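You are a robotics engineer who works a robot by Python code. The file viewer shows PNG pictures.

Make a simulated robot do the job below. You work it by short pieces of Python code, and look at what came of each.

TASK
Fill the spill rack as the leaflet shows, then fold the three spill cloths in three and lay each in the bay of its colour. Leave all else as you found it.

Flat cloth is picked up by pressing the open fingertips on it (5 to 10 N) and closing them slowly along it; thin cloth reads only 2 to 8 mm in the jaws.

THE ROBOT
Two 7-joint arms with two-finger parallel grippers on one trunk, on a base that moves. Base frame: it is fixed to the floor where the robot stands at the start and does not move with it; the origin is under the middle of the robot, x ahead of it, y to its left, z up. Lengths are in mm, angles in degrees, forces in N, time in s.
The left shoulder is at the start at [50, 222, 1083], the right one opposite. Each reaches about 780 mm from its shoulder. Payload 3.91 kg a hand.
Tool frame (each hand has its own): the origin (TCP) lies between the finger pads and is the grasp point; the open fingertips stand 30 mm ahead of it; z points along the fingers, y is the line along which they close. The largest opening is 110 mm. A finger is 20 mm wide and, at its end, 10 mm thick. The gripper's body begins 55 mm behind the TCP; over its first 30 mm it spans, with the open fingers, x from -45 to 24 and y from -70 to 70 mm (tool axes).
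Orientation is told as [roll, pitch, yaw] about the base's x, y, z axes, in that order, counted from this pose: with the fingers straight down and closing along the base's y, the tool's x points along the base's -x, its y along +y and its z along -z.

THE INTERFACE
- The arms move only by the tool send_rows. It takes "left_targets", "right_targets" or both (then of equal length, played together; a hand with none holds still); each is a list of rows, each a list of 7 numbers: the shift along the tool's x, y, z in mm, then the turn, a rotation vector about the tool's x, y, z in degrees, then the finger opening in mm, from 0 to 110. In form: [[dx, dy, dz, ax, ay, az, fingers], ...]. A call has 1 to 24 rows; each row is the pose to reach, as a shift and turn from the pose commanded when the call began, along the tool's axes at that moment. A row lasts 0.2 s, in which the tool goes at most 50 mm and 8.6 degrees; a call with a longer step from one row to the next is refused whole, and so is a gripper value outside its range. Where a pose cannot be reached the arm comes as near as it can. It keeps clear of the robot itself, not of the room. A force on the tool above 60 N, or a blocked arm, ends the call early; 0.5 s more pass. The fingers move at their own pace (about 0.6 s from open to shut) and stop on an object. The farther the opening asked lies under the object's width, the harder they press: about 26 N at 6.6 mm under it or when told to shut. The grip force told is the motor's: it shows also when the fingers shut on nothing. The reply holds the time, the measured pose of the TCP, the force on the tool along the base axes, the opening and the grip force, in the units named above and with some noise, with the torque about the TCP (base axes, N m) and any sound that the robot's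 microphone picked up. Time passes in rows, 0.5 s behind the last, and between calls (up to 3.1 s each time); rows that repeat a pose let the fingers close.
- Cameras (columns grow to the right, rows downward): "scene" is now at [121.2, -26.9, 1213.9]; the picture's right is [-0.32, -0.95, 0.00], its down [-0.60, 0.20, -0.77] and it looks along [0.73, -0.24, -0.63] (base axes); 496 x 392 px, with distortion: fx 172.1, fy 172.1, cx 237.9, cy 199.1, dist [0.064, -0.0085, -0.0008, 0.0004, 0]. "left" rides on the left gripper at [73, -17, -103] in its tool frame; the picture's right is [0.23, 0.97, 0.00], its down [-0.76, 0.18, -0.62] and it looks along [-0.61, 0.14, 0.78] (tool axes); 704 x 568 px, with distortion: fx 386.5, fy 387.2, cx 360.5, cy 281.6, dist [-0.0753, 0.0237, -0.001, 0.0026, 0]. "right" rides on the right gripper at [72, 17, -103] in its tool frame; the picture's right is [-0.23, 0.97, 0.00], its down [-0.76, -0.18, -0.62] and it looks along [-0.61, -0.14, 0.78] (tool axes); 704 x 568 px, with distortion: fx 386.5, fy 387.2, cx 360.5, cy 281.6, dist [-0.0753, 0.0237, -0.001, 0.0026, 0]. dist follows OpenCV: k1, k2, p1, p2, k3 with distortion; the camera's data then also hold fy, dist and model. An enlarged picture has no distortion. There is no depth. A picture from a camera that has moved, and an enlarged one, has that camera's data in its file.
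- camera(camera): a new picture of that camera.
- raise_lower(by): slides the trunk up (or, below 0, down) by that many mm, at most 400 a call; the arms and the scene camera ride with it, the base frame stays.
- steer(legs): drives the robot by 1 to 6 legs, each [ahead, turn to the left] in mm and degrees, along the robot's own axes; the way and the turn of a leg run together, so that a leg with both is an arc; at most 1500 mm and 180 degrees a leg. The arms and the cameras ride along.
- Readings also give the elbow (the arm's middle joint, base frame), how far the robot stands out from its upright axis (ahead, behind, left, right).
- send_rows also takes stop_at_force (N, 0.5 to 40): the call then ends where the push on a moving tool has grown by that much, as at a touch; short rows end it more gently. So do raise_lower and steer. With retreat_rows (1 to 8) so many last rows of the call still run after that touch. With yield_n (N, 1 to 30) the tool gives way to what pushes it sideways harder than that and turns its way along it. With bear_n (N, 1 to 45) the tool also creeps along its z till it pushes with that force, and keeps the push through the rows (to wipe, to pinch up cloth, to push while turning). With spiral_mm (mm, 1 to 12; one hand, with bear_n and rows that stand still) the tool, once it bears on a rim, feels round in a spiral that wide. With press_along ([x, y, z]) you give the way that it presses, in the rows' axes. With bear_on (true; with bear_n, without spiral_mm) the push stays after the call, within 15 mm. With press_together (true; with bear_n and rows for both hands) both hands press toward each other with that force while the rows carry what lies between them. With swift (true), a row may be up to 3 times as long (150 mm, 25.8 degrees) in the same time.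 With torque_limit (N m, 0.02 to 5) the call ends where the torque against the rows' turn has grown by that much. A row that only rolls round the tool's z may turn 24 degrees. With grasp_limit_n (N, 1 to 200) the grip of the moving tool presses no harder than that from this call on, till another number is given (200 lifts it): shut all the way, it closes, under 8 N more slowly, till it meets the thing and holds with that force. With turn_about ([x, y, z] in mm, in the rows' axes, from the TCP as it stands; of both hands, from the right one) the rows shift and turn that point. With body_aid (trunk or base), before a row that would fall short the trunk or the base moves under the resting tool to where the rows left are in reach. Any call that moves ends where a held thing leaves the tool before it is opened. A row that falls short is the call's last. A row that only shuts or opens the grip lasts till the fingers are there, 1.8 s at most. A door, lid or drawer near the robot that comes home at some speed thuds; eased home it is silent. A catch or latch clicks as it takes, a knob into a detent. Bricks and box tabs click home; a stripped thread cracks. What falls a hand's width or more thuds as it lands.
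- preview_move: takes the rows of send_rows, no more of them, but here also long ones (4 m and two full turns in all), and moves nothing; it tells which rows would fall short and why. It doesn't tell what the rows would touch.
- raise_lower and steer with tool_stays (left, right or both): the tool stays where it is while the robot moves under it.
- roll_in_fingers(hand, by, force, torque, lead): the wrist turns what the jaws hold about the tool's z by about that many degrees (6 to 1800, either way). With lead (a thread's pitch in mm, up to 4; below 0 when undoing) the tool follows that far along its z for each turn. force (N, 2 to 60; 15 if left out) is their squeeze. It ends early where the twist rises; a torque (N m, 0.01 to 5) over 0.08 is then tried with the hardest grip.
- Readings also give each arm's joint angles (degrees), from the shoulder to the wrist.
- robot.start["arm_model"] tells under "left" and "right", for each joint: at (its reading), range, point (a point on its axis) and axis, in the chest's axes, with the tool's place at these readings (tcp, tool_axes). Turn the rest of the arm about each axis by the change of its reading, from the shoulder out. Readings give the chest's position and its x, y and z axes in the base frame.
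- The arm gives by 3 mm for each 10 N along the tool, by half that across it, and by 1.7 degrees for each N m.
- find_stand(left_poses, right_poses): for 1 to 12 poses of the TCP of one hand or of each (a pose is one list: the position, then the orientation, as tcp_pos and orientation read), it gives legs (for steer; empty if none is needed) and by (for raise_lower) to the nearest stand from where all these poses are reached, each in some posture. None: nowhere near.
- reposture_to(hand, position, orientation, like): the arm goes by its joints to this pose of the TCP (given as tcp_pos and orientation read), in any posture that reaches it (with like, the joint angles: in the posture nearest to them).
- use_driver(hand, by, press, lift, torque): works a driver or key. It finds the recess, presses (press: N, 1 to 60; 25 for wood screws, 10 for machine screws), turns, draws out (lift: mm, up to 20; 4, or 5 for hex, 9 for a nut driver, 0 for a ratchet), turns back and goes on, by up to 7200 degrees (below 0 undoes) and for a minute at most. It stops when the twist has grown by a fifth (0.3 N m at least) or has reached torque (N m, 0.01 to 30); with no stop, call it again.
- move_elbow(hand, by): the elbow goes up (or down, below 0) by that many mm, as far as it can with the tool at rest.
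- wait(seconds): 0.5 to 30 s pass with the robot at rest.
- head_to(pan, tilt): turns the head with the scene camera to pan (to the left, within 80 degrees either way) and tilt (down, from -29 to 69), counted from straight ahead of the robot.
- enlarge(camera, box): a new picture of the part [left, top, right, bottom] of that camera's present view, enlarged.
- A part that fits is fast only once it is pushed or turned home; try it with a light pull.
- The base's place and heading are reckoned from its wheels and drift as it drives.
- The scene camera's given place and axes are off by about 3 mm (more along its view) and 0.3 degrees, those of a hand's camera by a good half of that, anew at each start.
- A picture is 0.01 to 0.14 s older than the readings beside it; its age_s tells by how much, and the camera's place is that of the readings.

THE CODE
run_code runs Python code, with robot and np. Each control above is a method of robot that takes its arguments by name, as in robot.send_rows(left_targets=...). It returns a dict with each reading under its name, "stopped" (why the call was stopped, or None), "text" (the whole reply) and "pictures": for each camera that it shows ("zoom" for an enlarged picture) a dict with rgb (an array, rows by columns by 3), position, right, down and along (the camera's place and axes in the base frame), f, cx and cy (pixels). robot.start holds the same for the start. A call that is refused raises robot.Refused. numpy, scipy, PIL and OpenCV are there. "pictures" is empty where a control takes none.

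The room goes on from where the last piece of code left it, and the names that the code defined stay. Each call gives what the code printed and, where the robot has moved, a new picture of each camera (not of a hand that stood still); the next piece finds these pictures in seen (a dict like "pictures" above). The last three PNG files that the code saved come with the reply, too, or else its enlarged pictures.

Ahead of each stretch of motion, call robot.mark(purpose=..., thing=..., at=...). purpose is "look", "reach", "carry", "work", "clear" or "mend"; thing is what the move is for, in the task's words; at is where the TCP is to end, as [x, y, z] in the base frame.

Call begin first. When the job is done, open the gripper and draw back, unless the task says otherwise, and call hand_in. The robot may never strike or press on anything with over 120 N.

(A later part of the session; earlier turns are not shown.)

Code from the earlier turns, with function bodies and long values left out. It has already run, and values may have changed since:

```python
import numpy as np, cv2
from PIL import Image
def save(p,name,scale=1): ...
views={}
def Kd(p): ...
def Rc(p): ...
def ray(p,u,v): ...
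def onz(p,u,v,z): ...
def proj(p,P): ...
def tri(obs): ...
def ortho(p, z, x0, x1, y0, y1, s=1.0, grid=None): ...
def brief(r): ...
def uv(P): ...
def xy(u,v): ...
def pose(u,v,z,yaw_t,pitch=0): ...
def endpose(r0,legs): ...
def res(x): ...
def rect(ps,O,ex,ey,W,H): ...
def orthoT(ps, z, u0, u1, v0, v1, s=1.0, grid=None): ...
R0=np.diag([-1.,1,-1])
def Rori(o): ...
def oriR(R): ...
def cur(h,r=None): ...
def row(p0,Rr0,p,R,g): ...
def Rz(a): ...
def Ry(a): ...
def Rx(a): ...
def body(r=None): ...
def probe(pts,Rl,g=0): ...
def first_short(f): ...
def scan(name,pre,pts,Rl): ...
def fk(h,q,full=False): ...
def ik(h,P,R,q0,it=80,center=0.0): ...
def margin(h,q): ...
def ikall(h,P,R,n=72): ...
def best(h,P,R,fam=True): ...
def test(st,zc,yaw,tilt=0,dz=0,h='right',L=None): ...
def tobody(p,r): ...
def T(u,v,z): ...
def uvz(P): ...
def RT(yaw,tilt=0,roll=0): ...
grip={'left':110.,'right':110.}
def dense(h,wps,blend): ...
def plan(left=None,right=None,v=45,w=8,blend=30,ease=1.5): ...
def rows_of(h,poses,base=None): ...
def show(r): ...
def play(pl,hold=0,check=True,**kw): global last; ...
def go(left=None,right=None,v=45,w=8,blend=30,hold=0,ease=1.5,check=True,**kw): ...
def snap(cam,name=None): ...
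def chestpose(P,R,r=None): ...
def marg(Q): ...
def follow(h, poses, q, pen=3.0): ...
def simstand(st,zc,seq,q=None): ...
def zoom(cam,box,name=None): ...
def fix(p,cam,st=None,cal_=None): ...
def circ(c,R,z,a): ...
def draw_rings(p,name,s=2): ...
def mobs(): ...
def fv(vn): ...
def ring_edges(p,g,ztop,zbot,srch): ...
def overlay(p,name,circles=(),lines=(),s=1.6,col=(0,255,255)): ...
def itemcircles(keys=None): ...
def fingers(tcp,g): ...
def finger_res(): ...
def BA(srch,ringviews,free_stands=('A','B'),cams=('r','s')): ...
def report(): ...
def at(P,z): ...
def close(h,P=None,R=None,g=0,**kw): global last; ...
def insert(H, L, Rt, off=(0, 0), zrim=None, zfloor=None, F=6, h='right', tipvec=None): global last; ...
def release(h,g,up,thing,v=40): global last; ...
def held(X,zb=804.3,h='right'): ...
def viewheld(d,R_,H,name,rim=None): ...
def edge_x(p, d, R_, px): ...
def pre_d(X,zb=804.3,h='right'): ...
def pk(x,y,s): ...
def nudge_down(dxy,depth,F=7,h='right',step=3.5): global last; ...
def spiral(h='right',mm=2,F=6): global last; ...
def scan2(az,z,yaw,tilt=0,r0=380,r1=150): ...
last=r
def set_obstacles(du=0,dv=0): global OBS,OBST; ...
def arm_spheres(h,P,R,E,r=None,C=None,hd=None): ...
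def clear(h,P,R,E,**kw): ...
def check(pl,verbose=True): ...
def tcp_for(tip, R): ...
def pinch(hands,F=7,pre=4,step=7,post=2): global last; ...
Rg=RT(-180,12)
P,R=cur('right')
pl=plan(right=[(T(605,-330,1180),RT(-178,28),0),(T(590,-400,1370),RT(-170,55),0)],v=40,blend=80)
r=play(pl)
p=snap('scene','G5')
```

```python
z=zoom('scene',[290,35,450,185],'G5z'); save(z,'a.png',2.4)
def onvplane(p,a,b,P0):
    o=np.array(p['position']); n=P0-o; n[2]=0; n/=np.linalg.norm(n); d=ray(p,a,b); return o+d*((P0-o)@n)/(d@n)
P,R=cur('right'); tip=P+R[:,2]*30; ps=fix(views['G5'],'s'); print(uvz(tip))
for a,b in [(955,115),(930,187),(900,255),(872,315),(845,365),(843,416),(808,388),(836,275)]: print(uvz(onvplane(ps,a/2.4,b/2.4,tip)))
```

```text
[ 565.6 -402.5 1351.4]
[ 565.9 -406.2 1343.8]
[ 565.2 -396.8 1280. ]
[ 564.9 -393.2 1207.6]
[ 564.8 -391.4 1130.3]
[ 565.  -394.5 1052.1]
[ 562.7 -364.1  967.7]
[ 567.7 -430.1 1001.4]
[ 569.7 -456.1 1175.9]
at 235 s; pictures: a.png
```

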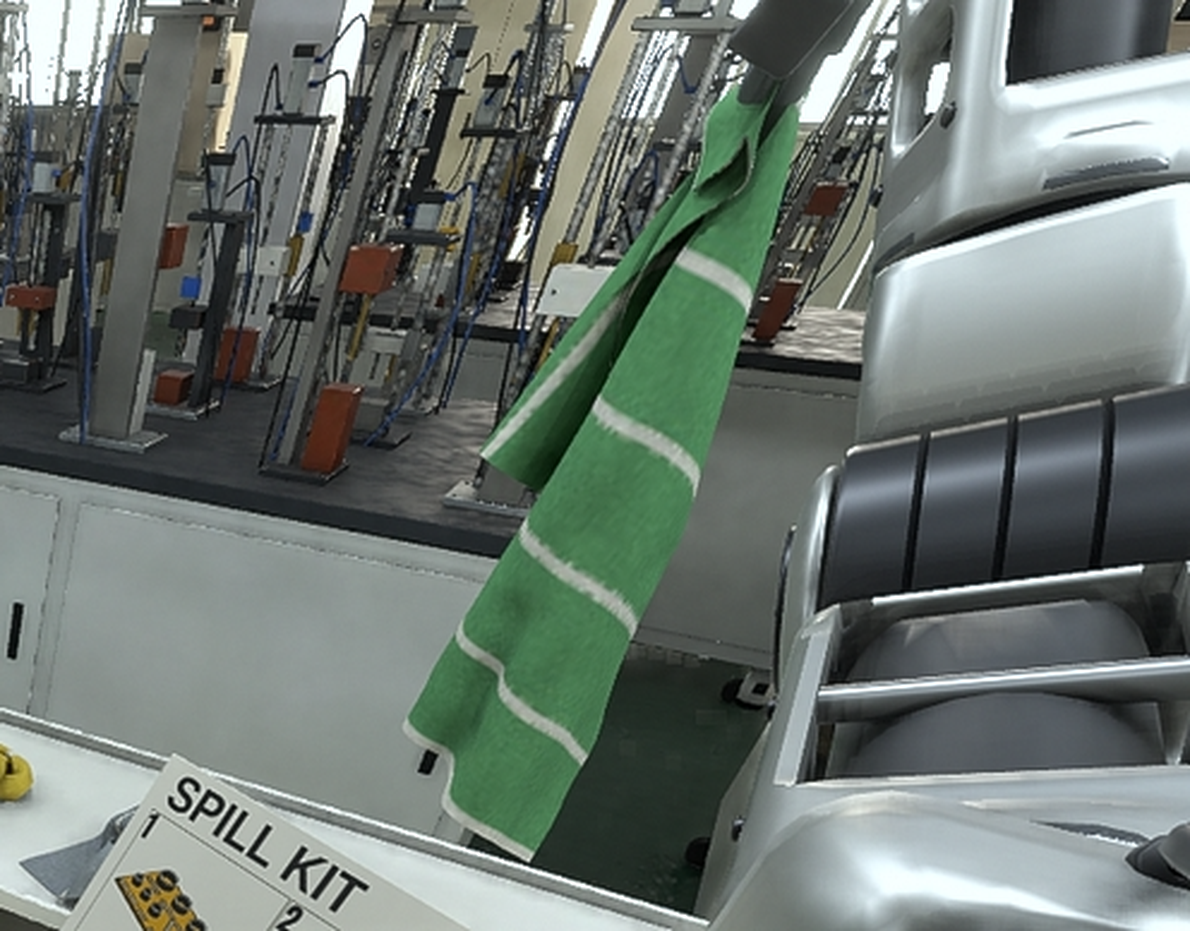

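```python
c,Rb=body(); pL,RL=cur('left')
def probeL(pts_,Rl):
    return robot.preview_move(left_targets=[[float(a) for a in row(pL,RL,c+Rb@np.array(q),Rb@Rl,0)] for q in pts_])
def scanL(az,z,yaw,r0=330,r1=120):
    a=np.radians(az); e=np.array([np.cos(a),np.sin(a),0]); Rl=Rz(yaw)@R0
    pre=[[420,250,950],list(e*380+[0,0,z])]; rs=list(range(r0,r1,-10)); f=probeL(pre+[list(e*r+[0,0,z]) for r in rs],Rl); k,t=first_short(f)
    print(az,z,yaw,None if k is None else (rs[k-3] if k>2 else 'pre'),t[t.find('('):][:70])
for z in (700,660):
    for az in (0,15,30,45,60): scanL(az,z,az)
print(last['stands out'],last['chest position'])
```

```text
0 700 0 200 (row 16: the arm would meet the robot's body; short by 7.0 mm and 0.0 
15 700 15 200 (row 16: the arm would meet the robot's body; short by 8.0 mm and 0.0 
30 700 30 230 (row 13: the arm would meet the robot's body; short by 13.0 mm and 0.0
45 700 45 260 (row 10: the arm would meet the robot's body; short by 10.0 mm and 0.0
60 700 60 280 (row 8: the arm would meet the robot's body; short by 9.0 mm and 0.0 d
0 660 0 240 (row 12: the arm would meet the robot's body; short by 8.0 mm and 0.0 
15 660 15 240 (row 12: the arm would meet the robot's body; short by 12.0 mm and 0.0
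30 660 30 260 (row 10: the arm would meet the robot's body; short by 6.0 mm and 0.0 
45 660 45 300 (row 6: the arm would meet the robot's body; short by 4.0 mm and 0.0 d
60 660 60 300 (row 6: the arm would meet the robot's body; short by 11.0 mm and 0.0 
[544.0, 293.0, 446.0, 832.0] [1300.6, -603.8, 1227.8]
at 237 s; pictures: scene
```

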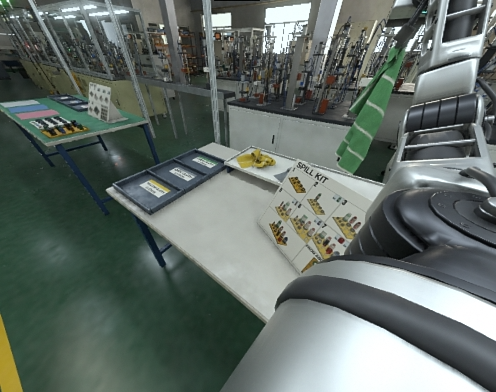

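```python
def B2W(x,y,z,r=None):
    c,Rb=body(r); return c+Rb@np.array([x,y,z],float)
print(uvz(B2W(420,-130,1290)))
wp=[(T(640,-620,1385),RT(-160,58),0),(T(850,-720,1340),RT(-205,20),0),(T(1060,-700,1305),RT(-290,0),0),(B2W(420,-130,1290),RT(-362,0),0)]
pl=plan(right=wp,v=42,blend=100); check(pl)
o=follow('right',[chestpose(P,R) for P,R,g in pl['right']],last['right_joint angles'])
for x in o[::3]: print(round(x[0]),x[1].round())
f=robot.preview_move(right_targets=rows_of('right',pl['right'][1::2])); print(f['text'])
```

```text
[1234.7 -649.4 1290. ]
right rows 34 clear (-99, 'unreachable', '') row 11 margin -99 end q [142.0, 27.0, -116.0, 87.0, -45.0, 95.0, 136.0] elbow [1046.6 -434.3 1438.7]
5 [  92.   82.  -25.   64. -159.   94. -164.]
4 [ 102.   70.  -40.   59. -160.   91. -157.]
5 [ 109.   57.  -55.   50. -159.   95. -143.]
6 [ 118.   36.  -63.   21. -158.  104. -126.]
-99 [ 118.   36.  -63.   21. -158.  104. -126.]
-99 [ 118.   36.  -63.   21. -158.  104. -126.]
-18 [ 113.   28.  -61.   31. -127.  133.  -35.]
-11 [119.  37. -86.  52. -86. 126.  12.]
6 [ 134.   39. -112.   68.  -62.  109.   46.]
9 [ 135.   37. -111.   77.  -57.  106.   80.]
14 [ 138.   33. -112.   83.  -52.  101.  112.]
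20 [ 142.   27. -116.   87.  -45.   95.  136.]
right hand would fall short: row 6, 7, 8, 9, 16, 17 (row 6: the arm is stretched; short by 42.0 mm and 11.0 degrees; another posture of the arm reaches the last pose; with body_aid the robot looks for a place from which the rows are in reach)
at 237 s; pictures: scene
```

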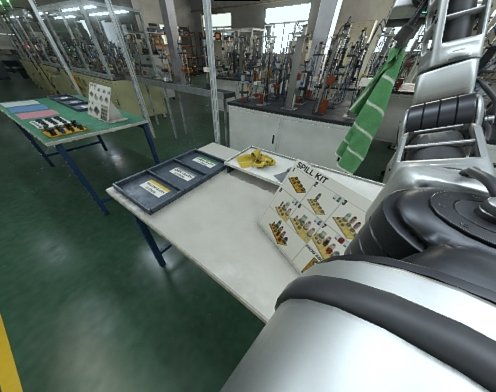

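```python
def RO(az,tilt,roll): return RT(az,tilt)@Rz(roll)
wp=[(T(650,-620,1380),RO(-150,62,35),0),(T(850,-715,1330),RO(-130,45,105),0),(T(1060,-700,1290),RO(-110,25,180),0),(B2W(420,-130,1275),RO(-97,0,260),0)]
pl=plan(right=wp,v=42,w=8.3,blend=100); check(pl)
o=follow('right',[chestpose(P,R) for P,R,g in pl['right']],last['right_joint angles'])
for x in o[::3]: print(round(x[0]),x[1].round())
f=robot.preview_move(right_targets=rows_of('right',pl['right'][1::2])); print(f['text'])
```

```text
right rows 31 clear (127, 'leaflet', 'fore') row 1 margin -6 end q [123.0, 32.0, -90.0, 89.0, -61.0, 107.0, 142.0] elbow [1021.3 -478.9 1371.5]
6 [  91.   83.  -24.   65. -158.   94. -161.]
6 [  91.   72.  -25.   64. -158.   91. -142.]
4 [  87.   62.  -22.   67. -160.   91. -119.]
5 [  87.   54.  -22.   70. -159.  102.  -91.]
4 [  82.   48.  -17.   78. -156.  111.  -64.]
-5 [  85.   46.  -27.   83. -144.  120.  -26.]
4 [ 108.   55.  -68.   88. -108.  111.   21.]
4 [109.  51. -70.  94. -96. 111.  56.]
5 [120.  43. -85.  92. -82. 110.  89.]
5 [123.  36. -89.  90. -70. 110. 118.]
8 [123.  32. -90.  89. -61. 107. 142.]
right hand would fall short: row 15 (row 15: joint 6, 7 at its end (1 is at the shoulder); short by 6.0 mm and 45.0 degrees; another posture of the arm reaches the last pose; with body_aid the robot looks for a place from which the rows are in reach)
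at 237 s; pictures: scene
```

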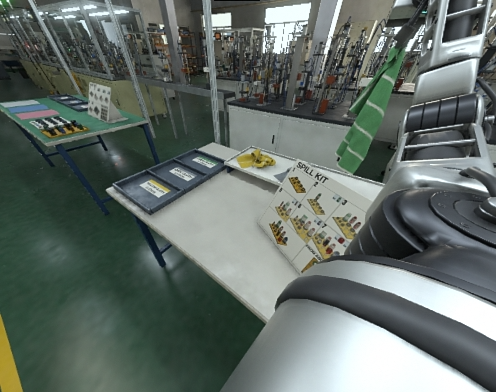

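```python
for (x,y,z,tl,ro) in [(450,-140,1265,20,255),(480,-170,1265,15,255),(470,-200,1265,10,255),(470,-200,1265,0,250)]:
    wp=[(T(650,-620,1375),RO(-150,64,35),0),(T(850,-715,1320),RO(-130,52,100),0),(T(1040,-710,1280),RO(-112,32,180),0),(B2W(x,y,z),RO(-97,tl,ro),0)]
    pl=plan(right=wp,v=42,w=8.3,blend=100); check(pl)
    L=pl['right']; L=L[len(L)%2-1+2*(1-len(L)%2)::2] if False else L[::-2][::-1]
    f=robot.preview_move(right_targets=rows_of('right',L)); print(len(L),f['text'][:200])
```

```text
right rows 30 clear (118, 'leaflet', 'fore') row 6 margin -11 end q [106.0, 35.0, -67.0, 101.0, -90.0, 111.0, 141.0] elbow [1003.6 -499.2 1304.2]
15 right hand would fall short: row 14, 15 (row 14: joint 7 at its end (1 is at the shoulder); short by 8.0 mm and 57.0 degrees; another posture of the arm reaches the last pose; with body_aid the robot 
right rows 30 clear (118, 'leaflet', 'fore') row 6 margin -12 end q [107.0, 36.0, -71.0, 91.0, -88.0, 110.0, 131.0] elbow [ 999.6 -494.5 1308.3]
15 right hand would fall short: row 15 (row 15: joint 7 at its end (1 is at the shoulder); short by 4.0 mm and 52.0 degrees; another posture of the arm reaches the last pose; with body_aid the robot look
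right rows 30 clear (118, 'leaflet', 'fore') row 6 margin -9 end q [111.0, 40.0, -76.0, 89.0, -81.0, 111.0, 127.0] elbow [ 983.8 -475.8 1318.4]
15 right hand would fall short: row 15 (row 15: joint 7 at its end (1 is at the shoulder); short by 4.0 mm and 56.0 degrees; another posture of the arm reaches the last pose; with body_aid the robot look
right rows 30 clear (118, 'leaflet', 'fore') row 6 margin -11 end q [118.0, 36.0, -90.0, 80.0, -70.0, 111.0, 118.0] elbow [ 999.6 -475.8 1347.5]
15 every row is in reach
at 237 s; pictures: scene
```

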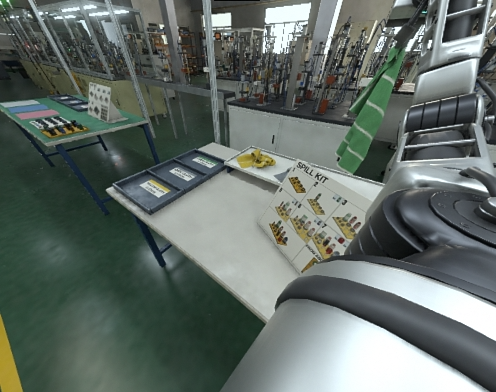

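```python
wp=[(T(650,-620,1375),RO(-150,64,35),0),(T(850,-715,1320),RO(-130,50,100),0),(T(1040,-710,1280),RO(-112,28,180),0),(B2W(450,-160,1270),RO(-97,0,260),0)]
pl=plan(right=wp,v=42,w=8.3,blend=100); r=play(pl); print(r['right_joint angles'],uvz(r['right_elbow']))
here=last['robot x, y, heading']
legs=[[150,11],[570,-4],[0,-90]]
for k in range(1,4):
    e=endpose(here,legs[:k]); print(uv(e),round(e[2]+14.8,1))
```

```text
t245.0 | R [1202.8, -675.8, 1267.5] ori [-0.1, 0.1, 3.3] F [1.2, -0.1, 0.3] g 2.5/26N  ["right joints allow a turn about the tool's z of: [60.0, -310.0]", 'stops so far: 1']
[126.6, 33.2, -99.4, 84.4, -60.6, 103.8, 132.4] [1014.1 -466.8 1379.2]
[1410. -397.] -85.7
[1433. -967.] -89.7
[1433. -967.] -179.7
at 245 s; pictures: scene, right
```

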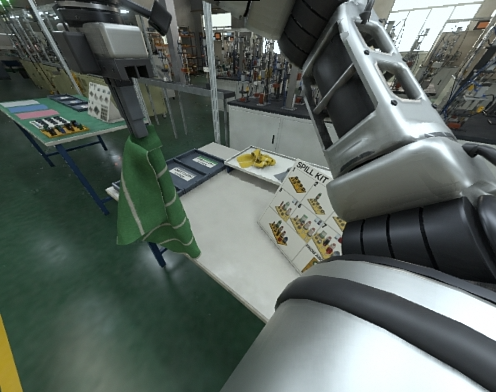

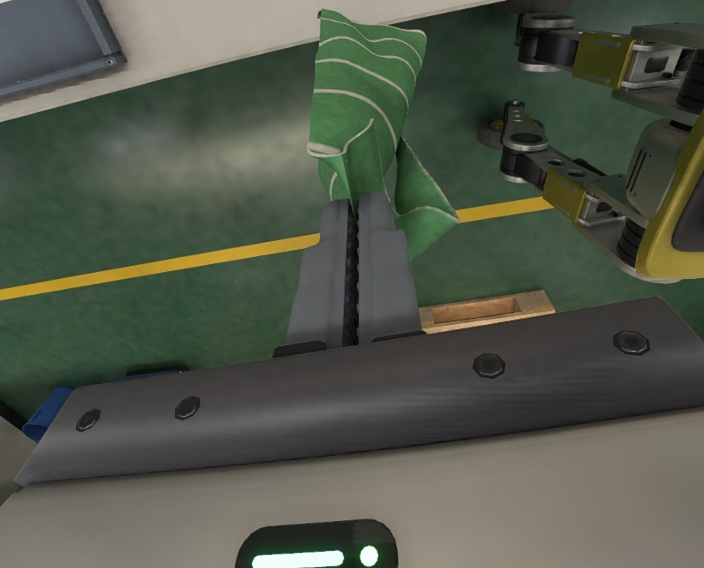

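```python
robot.mark(purpose='carry',thing='green cloth',at=T(930,-810,1268).tolist())
r=robot.steer(legs=[[150,11],[570,-4],[0,-89],[55,0]]); last=r; show(r)
print(uv(r['robot x, y, heading']),r['robot x, y, heading'][2]+14.8)
r=robot.head_to(pan=-8,tilt=42); last=r
p=snap('scene','F0'); save(p,'a.png',2.4); snap('right','F0r'); snap('left','F0l')
```

```text
t254.8 | R [935.3, -823.7, 1266.6] ori [-0.1, 0.2, -78.1] F [0.3, -0.3, -0.8] g 2.5/26N  ['stops so far: 1']
[1382. -964.] 182.60000000000002
at 259 s; pictures: scene, right, left, a.png
```

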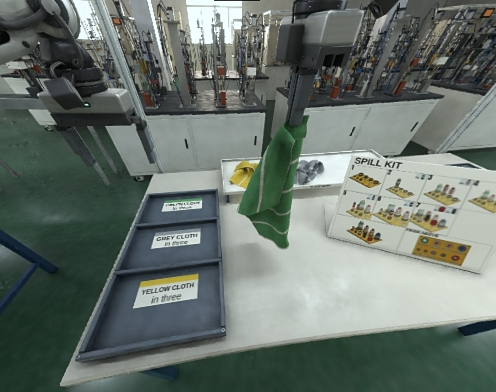

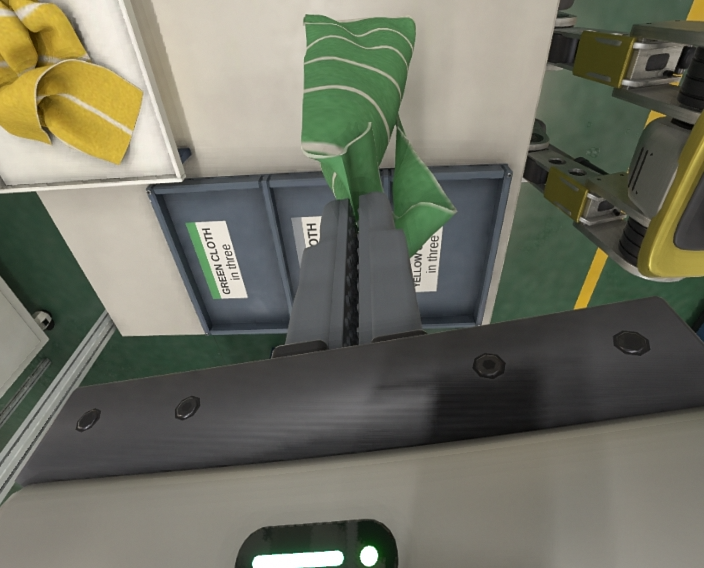

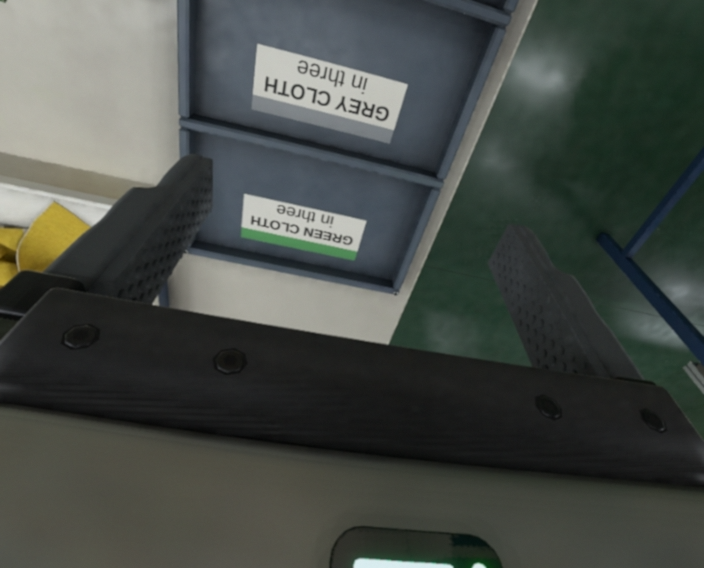

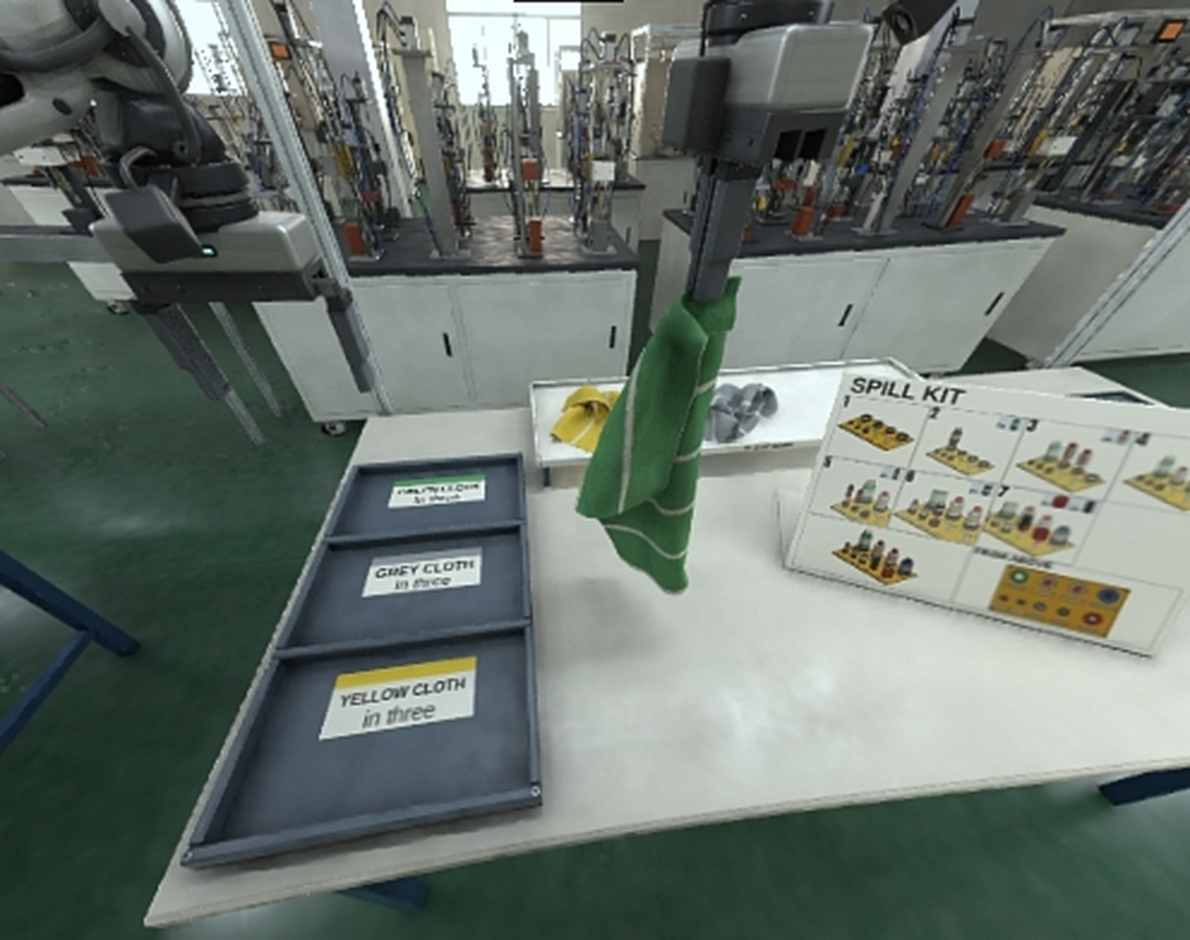

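```python
z=zoom('scene',[215,110,335,255],'F0z'); save(z,'a.png',2.4)
z=zoom('right',[290,90,490,270],'F0rz'); save(z,'b.png',1.5)
Image.fromarray(orthoT([fix(views['F0'],'s')],801,500,1250,-1400,-400,1.2,100)).save('c.png')
```

```text
at 262 s; pictures: a.png, b.png, c.png
```

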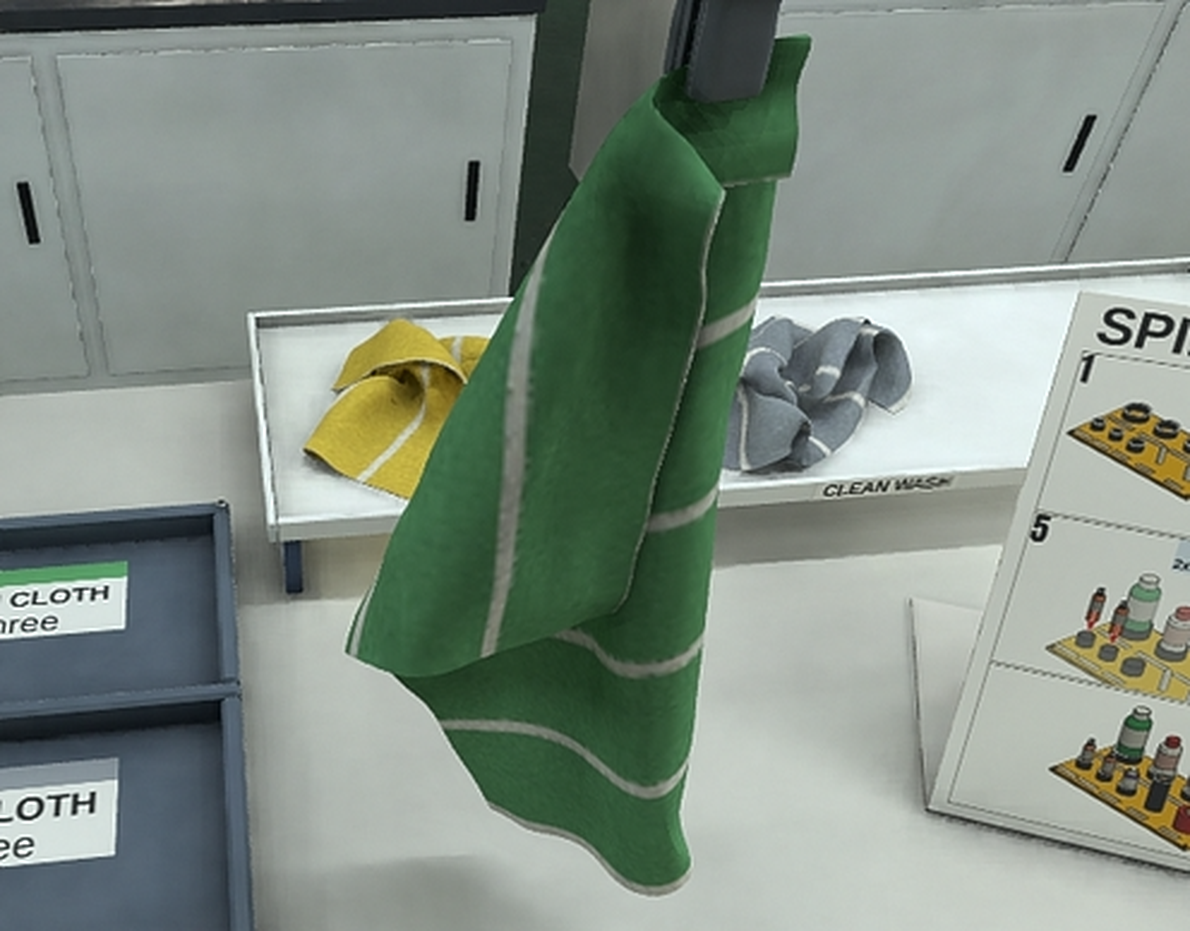

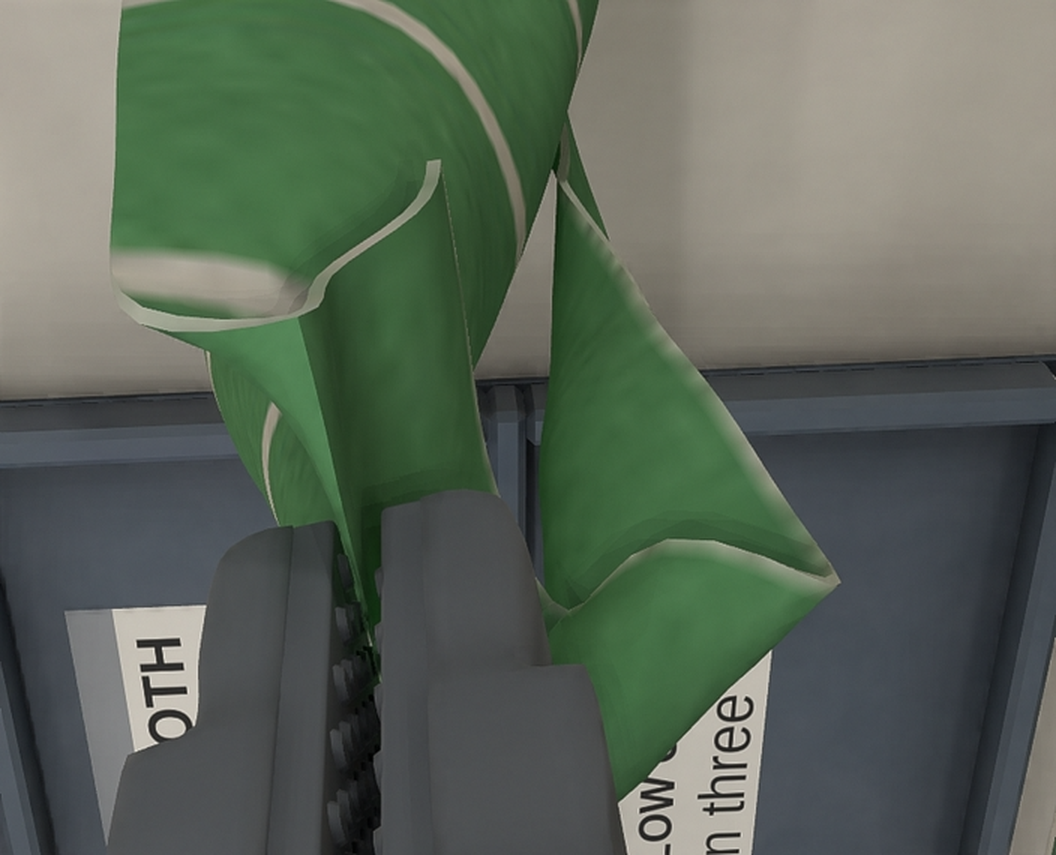

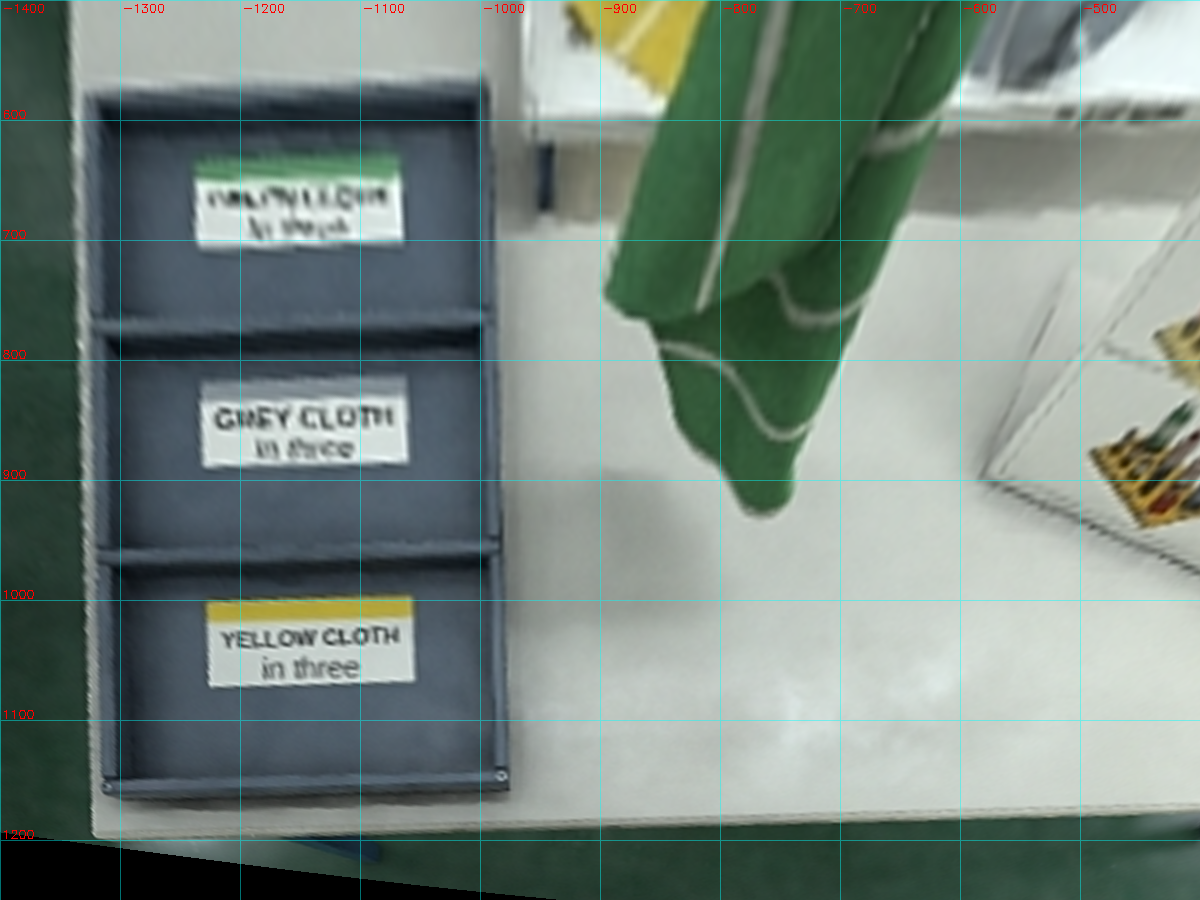

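```python
a=fix(views['F0z'],'s'); b=fix(views['F0rz'],'r'); b2=fix(views['F0r'],'r')
print('cams',uvz(a['position']),uvz(b['position']),'tip',uvz(cur('right')[0]+cur('right')[1][:,2]*30))
for n,pa,pb in [('B',(620,612),(555,175)),('kink',(722,190),(838,580)),('A',(792,178),(440,160)),('ridge',(808,36),(300,316))]:
    X,e=tri([(a,*pk(*pa,2.4)),(b,*pk(*pb,1.5))]); print(n,uvz(X),e)
def epi(pa,sa,pix,pb,name,sb=1.5,rng=(200,700)):
    im=cv2.resize(np.ascontiguousarray(pb['rgb']),None,fx=sb,fy=sb,interpolation=cv2.INTER_CUBIC)
    for i,px in enumerate(pix):
        d=ray(pa,*pk(*px,sa)); ts=np.arange(rng[0],rng[1],10.); P=np.array(pa['position'])+ts[:,None]*d
        q=(proj(pb,P)+.5)*sb-.5; ok=(q>-2000).all(1)
        cv2.polylines(im,[q[ok].astype(np.int32)],False,[(255,0,0),(0,255,255),(255,0,255),(255,255,0),(0,0,255),(255,128,0)][i%6],1,cv2.LINE_AA)
        for t,x,Pp in zip(ts[ok][::3],q[ok][::3],P[ok][::3]): cv2.circle(im,tuple(x.astype(int)),2,(0,0,0),-1); cv2.putText(im,str(int(t)),tuple(x.astype(int)+[3,-3]),0,0.35,(0,0,0),1)
    Image.fromarray(im).save(name)
z=zoom('right',[270,0,500,280],'F0rw')
epi(a,2.4,[(620,612),(488,655),(348,652),(655,893),(492,808),(635,677)],fix(z,'r'),'a.png',1.9,(300,640))
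```

```text
cams [1260.6 -956.8 1351.3] [ 936.3 -748.2 1367.2] tip [ 935.7 -823.7 1237. ]
B [ 966.  -834.1 1057.2] [6.4, 6.4]
kink [ 975.1 -827.9 1222.1] [1.2, 1.2]
A [ 940.2 -792.6 1210.2] [0.5, 0.5]
ridge [ 929.4 -792.8 1247.6] [0.5, 0.5]
at 262 s; pictures: a.png
```

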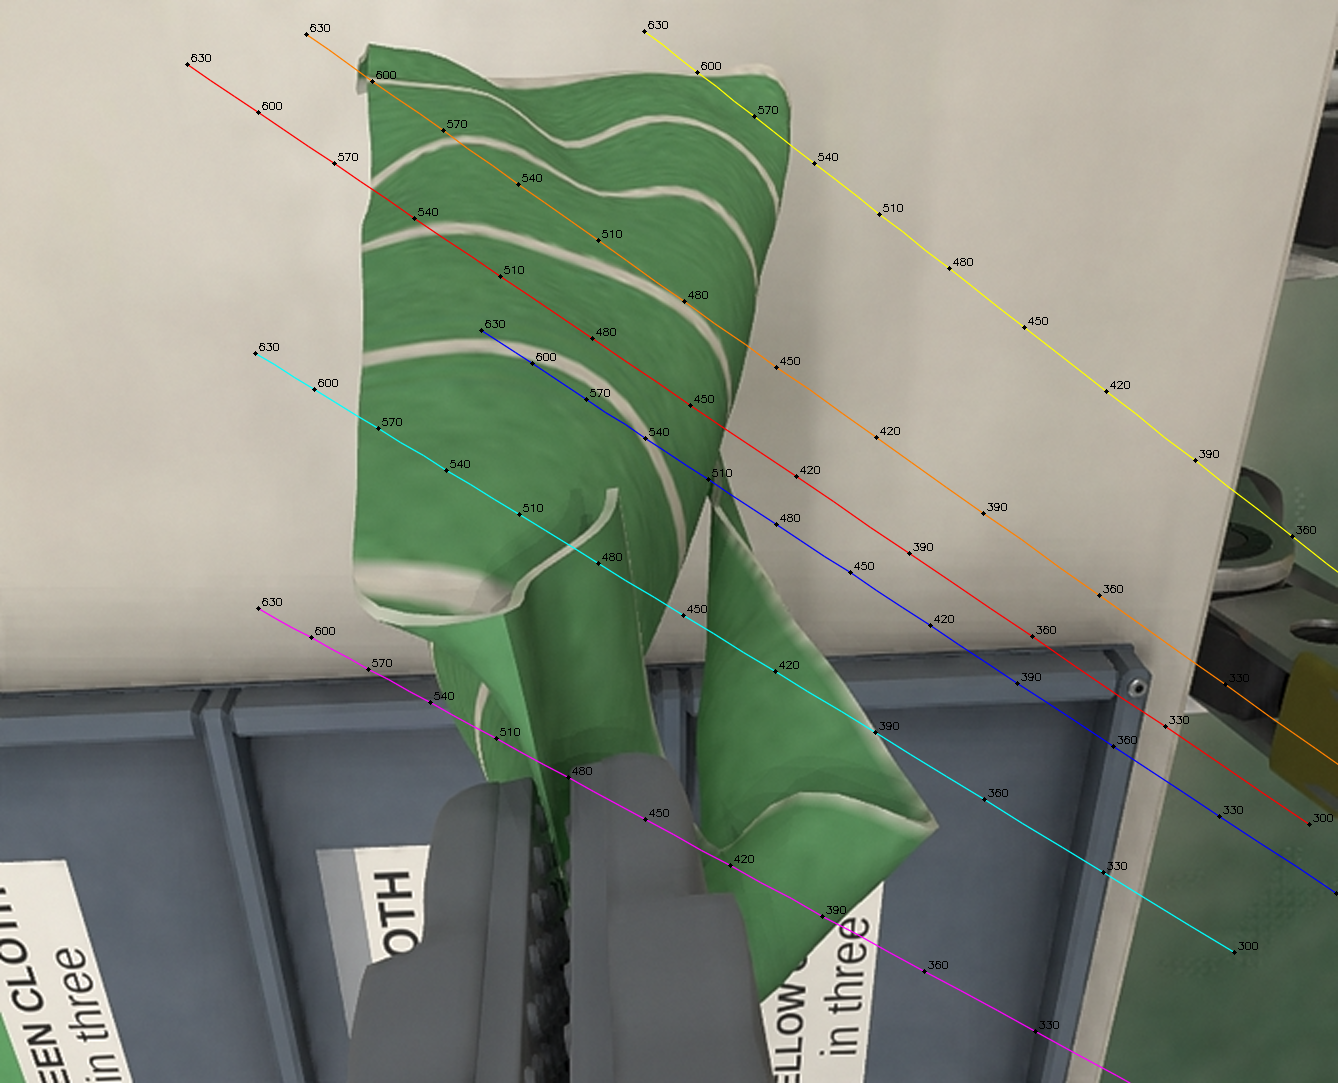

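```python
set_obstacles(0,8)
robot.mark(purpose='work',thing='green cloth',at=T(950,-850,1115).tolist())
pl=plan(right=[(T(815,-765,1245),RT(-90),0),(T(820,-770,1200),RT(-95),0),(T(955,-855,1115),RT(-115),0)],v=[35,22,22],blend=[30,20]); check(pl)
r=play(pl,hold=2); print(r['right_joint angles'])
snap('scene','F1'); z=zoom('scene',[205,150,335,270],'F1z'); save(z,'a.png',2.4); snap('right','F1r'); z=zoom('right',[220,0,570,283],'F1rz'); save(z,'b.png',1.6)
```

```text
right rows 15 clear (280, 'leaflet', 'cam') row 7 margin -7 end q [121.0, 33.0, -115.0, 103.0, -66.0, 78.0, 179.0] elbow [1094.1 -607.  1355.2]
t265.4 | R [954.1, -854.9, 1114.1] ori [0.1, -0.1, -115.0] F [0.7, -0.3, 0.3] g 2.5/26N  ["right joints allow a turn about the tool's z of: [10.0, -350.0]", 'stops so far: 1']
[133.7, 26.0, -131.8, 103.1, -53.5, 67.0, 172.1]
at 267 s; pictures: scene, right, a.png, b.png
```

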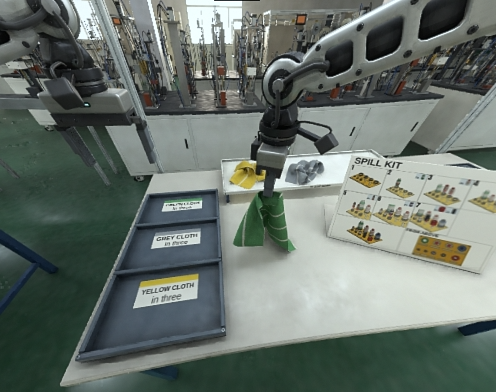

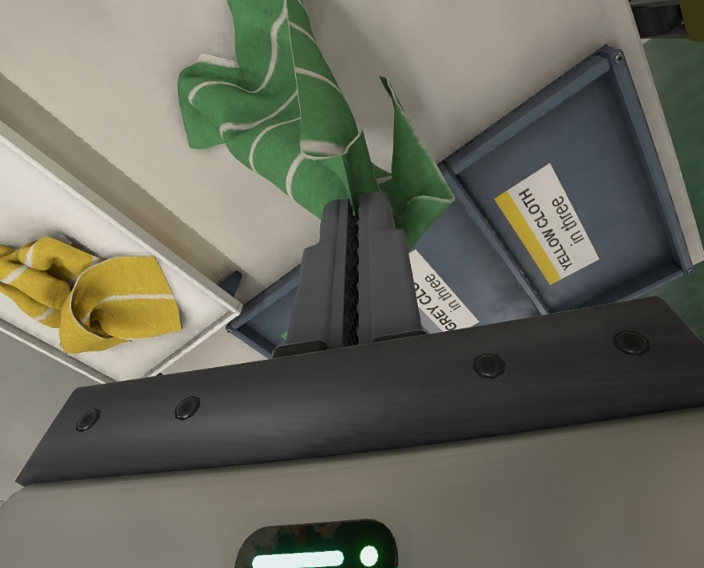

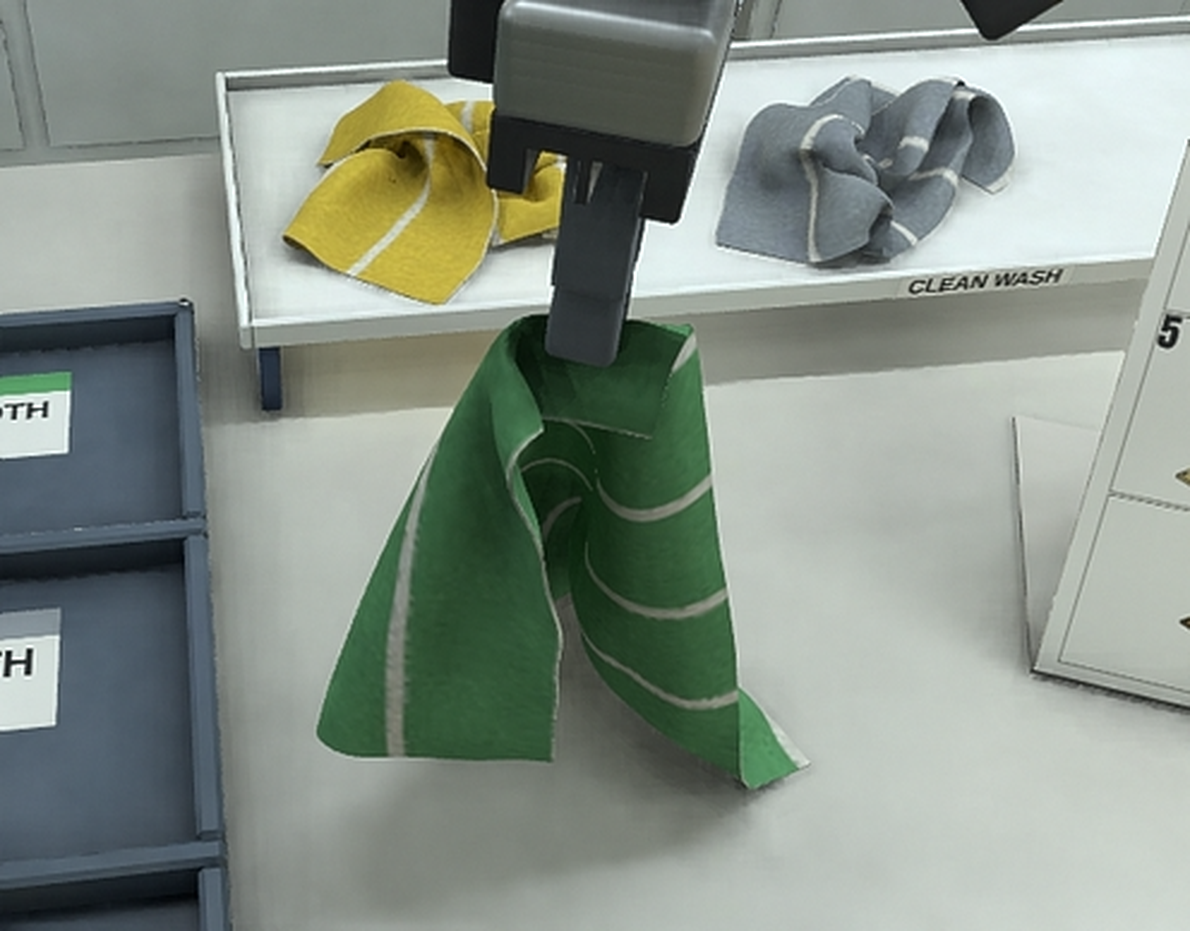

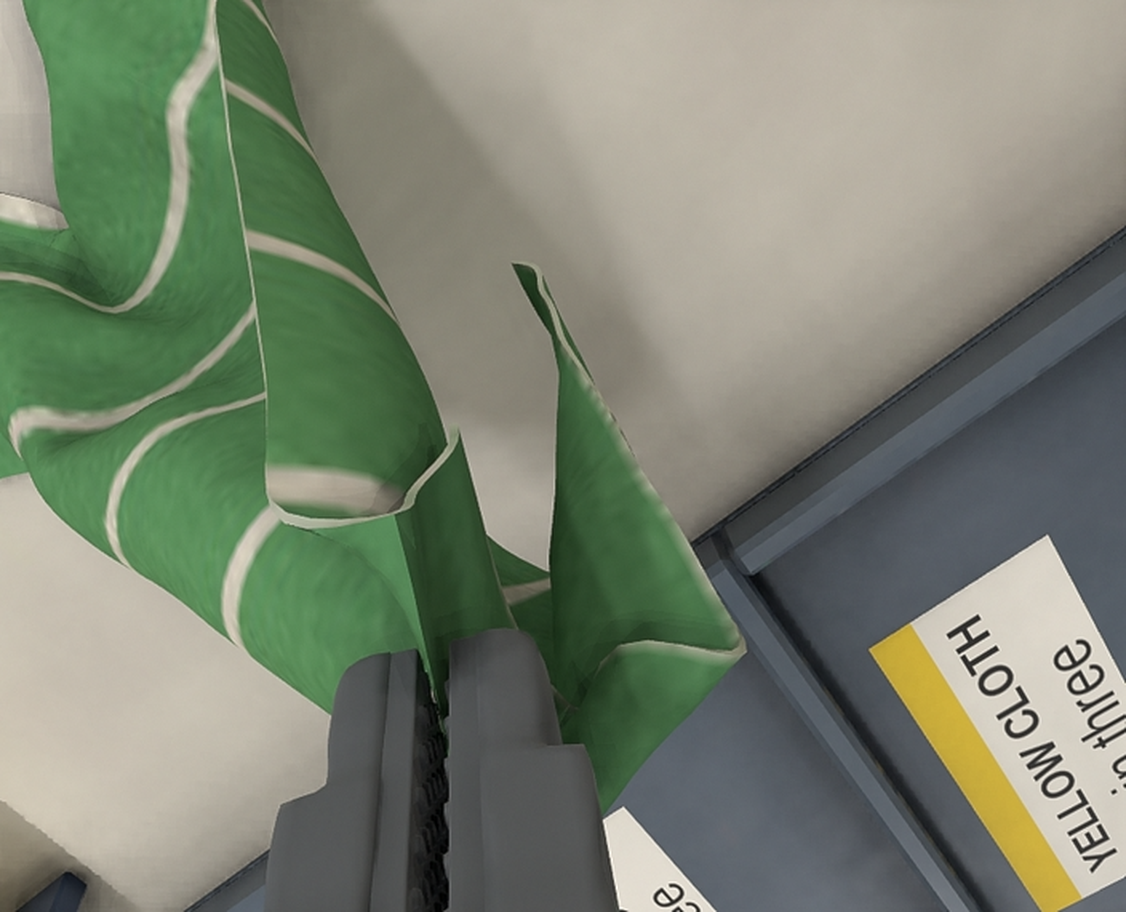

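```python
a=fix(views['F1z'],'s'); b=fix(views['F1rz'],'r')
for n,pa,pb in [('B',(552,761),(513,263)),('kink',(541,430),(745,652)),('A',(651,436),(457,429)),('hem mid',(560,640),(560,340))]:
    X,e=tri([(a,*pk(*pa,2.4)),(b,*pk(*pb,1.6))]); print(n,uvz(X),e)
    if n=='B': Bc=X
epi(a,2.4,[(552,761),(475,759),(397,757),(320,740),(600,680),(650,722)],fix(views['F1r'],'r'),'a.png',2,(440,640))
def RH(az,pitch,roll=0):
    # fingers toward az (table), pitch below level, camera on top when roll=0
    return RT(az,-(0))@np.eye(3) if False else Rz(az-14.8)@Ry(pitch)@np.array([[0,0,1.],[0,-1,0],[1,0,0]])@Rz(roll)
print(RH(14.8,0).round(2),np.linalg.det(RH(0,0)))
for az in (-115,-130,-145,-160,-175):
    for pitch in (10,25,40):
        R=RH(az,pitch); P=Bc-R[:,2]*10+[0,0,14]
        Q,E=ikall('left',*chestpose(P,R)); m=marg(Q); m[(Q[:,1]>100)]=-99; i=m.argmax(); print(az,pitch,round(m[i]),Q[i].round(),E[i].round(),(chestpose(P,R)[0]-190*chestpose(P,R)[1][:,2]).round())
```

```text
B [ 976.6 -849.8  885.8] [2.2, 2.2]
kink [ 986.3 -873.2 1077. ] [0.4, 0.4]
A [ 970.7 -833.3 1056.1] [0.1, 0.1]
hem mid [ 980.4 -854.2  967. ] [0.3, 0.3]
[[ 0.  0.  1.]
 [ 0. -1.  0.]
 [ 1.  0.  0.]] 0.9999999999999999
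Traceback (most recent call last):
  File "code90", line 14, in <module>
    Q,E=ikall('left',*chestpose(P,R)); m=marg(Q); m[(Q[:,1]>100)]=-99; i=m.argmax(); print(az,pitch,round(m[i]),Q[i].round(),E[i].round(),(chestpose(P,R)[0]-190*chestpose(P,R)[1][:,2]).round())
                                                                         ~~~~~~~~^^
ValueError: attempt to get argmax of an empty sequence
at 267 s; pictures: a.png
```

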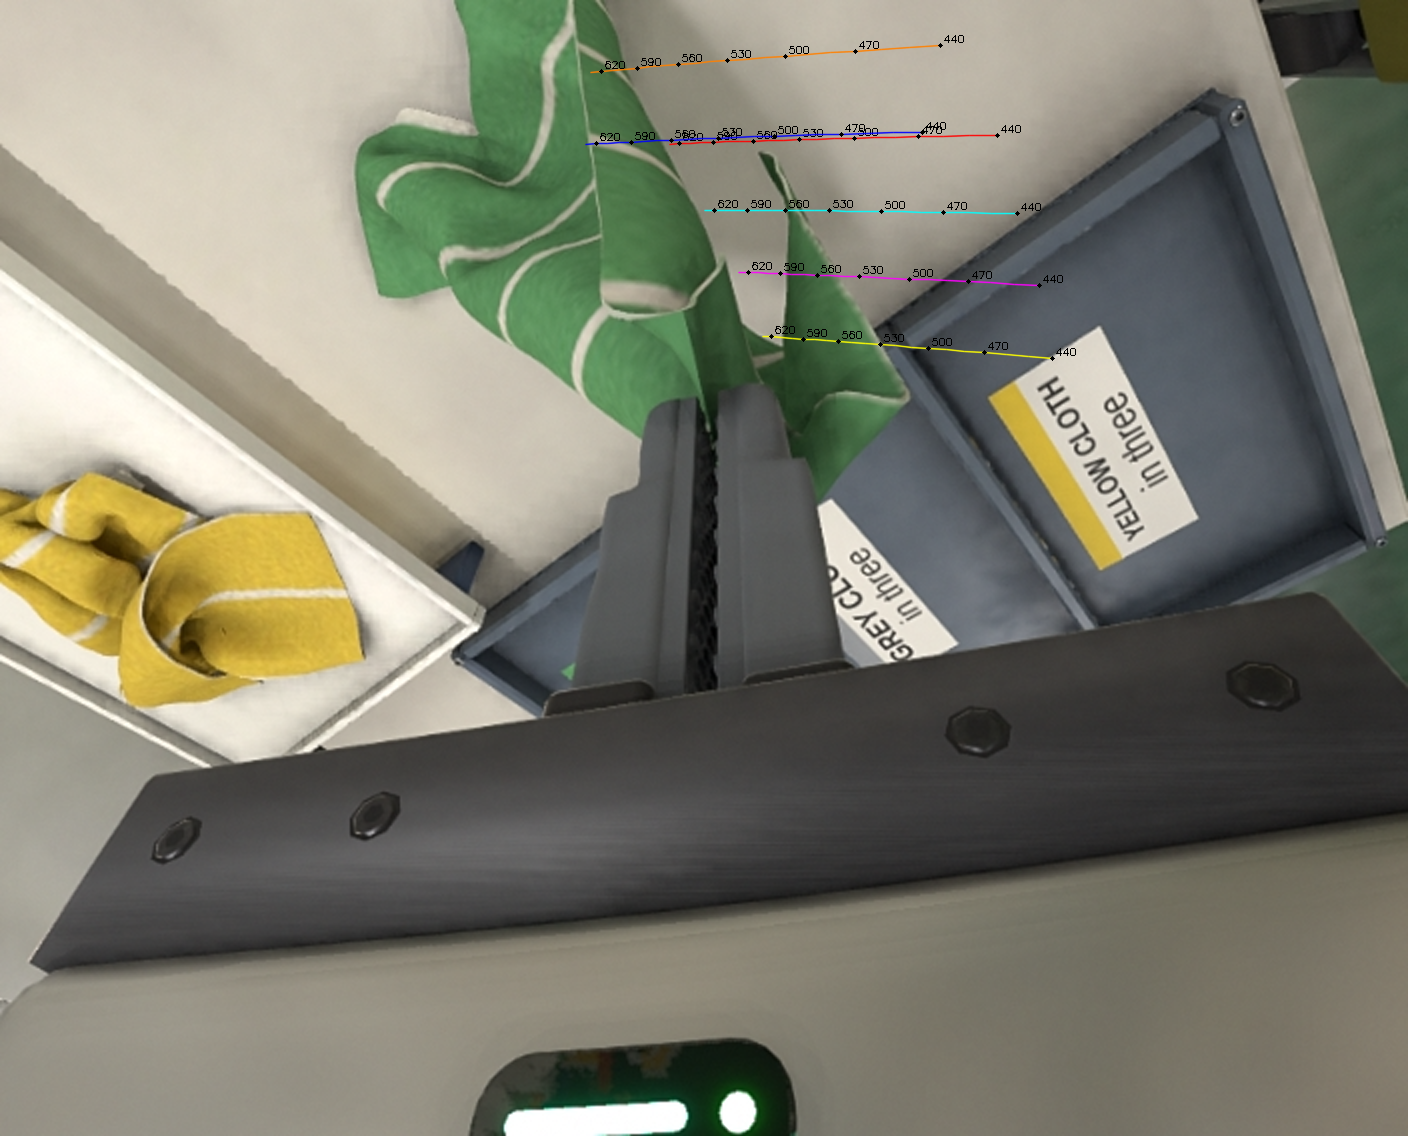

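```python
for px,t in [((475,759),556),((397,757),583),((600,680),545),((650,722),560)]: print(uvz(np.array(a['position'])+t*ray(a,*pk(*px,2.4))))
def bestL(P,R,h='left'):
    cp=chestpose(P,R); Q,E=ikall(h,*cp)
    if len(Q)==0: return None
    m=marg(Q); m[(Q[:,1]>100)|(Q[:,5]<-20)]=-99; i=m.argmax(); return round(m[i]),Q[i].round().tolist(),E[i].round().tolist(),(cp[0]-190*cp[1][:,2]).round().tolist()
for az in (-130,-145,-160,-175):
    for pitch in (10,25,40):
        R=RH(az,pitch); P=Bc-R[:,2]*10+[0,0,14]; print(az,pitch,bestL(P,R))
```

```text
[ 972.3 -877.6  882.5]
[ 953.5 -905.7  858.4]
[ 961.7 -828.8  913.9]
[ 970.6 -808.5  895.8]
-130 10 None
-130 25 None
-130 40 (-14, [52.0, -37.0, -92.0, 38.0, -167.0, 109.0, 122.0], [228.0, 27.0, -138.0], [300.0, -246.0, -199.0])
-145 10 (-16, [33.0, -39.0, -91.0, 28.0, 142.0, 105.0, 113.0], [168.0, 19.0, -184.0], [237.0, -239.0, -293.0])
-145 25 (-9, [40.0, -32.0, -91.0, 48.0, 162.0, 109.0, 110.0], [206.0, 49.0, -186.0], [250.0, -231.0, -243.0])
-145 40 (-4, [54.0, -27.0, -96.0, 58.0, -167.0, 109.0, 117.0], [254.0, 69.0, -154.0], [274.0, -216.0, -199.0])
-160 10 (0, [29.0, -23.0, -90.0, 57.0, 131.0, 100.0, 101.0], [180.0, 88.0, -233.0], [215.0, -192.0, -293.0])
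-160 25 (3, [36.0, -20.0, -89.0, 67.0, 151.0, 103.0, 98.0], [208.0, 99.0, -221.0], [230.0, -188.0, -243.0])
-160 40 (3, [34.0, -20.0, -78.0, 73.0, 158.0, 102.0, 89.0], [205.0, 103.0, -225.0], [257.0, -179.0, -199.0])
-175 10 (12, [27.0, -11.0, -89.0, 74.0, 127.0, 89.0, 94.0], [182.0, 143.0, -256.0], [207.0, -142.0, -293.0])
-175 25 (12, [33.0, -11.0, -88.0, 81.0, 148.0, 93.0, 88.0], [210.0, 147.0, -240.0], [222.0, -141.0, -243.0])
-175 40 (10, [27.0, -13.0, -74.0, 85.0, 154.0, 92.0, 73.0], [186.0, 137.0, -251.0], [250.0, -140.0, -199.0])
at 267 s; pictures: none, as the robot has not moved
```

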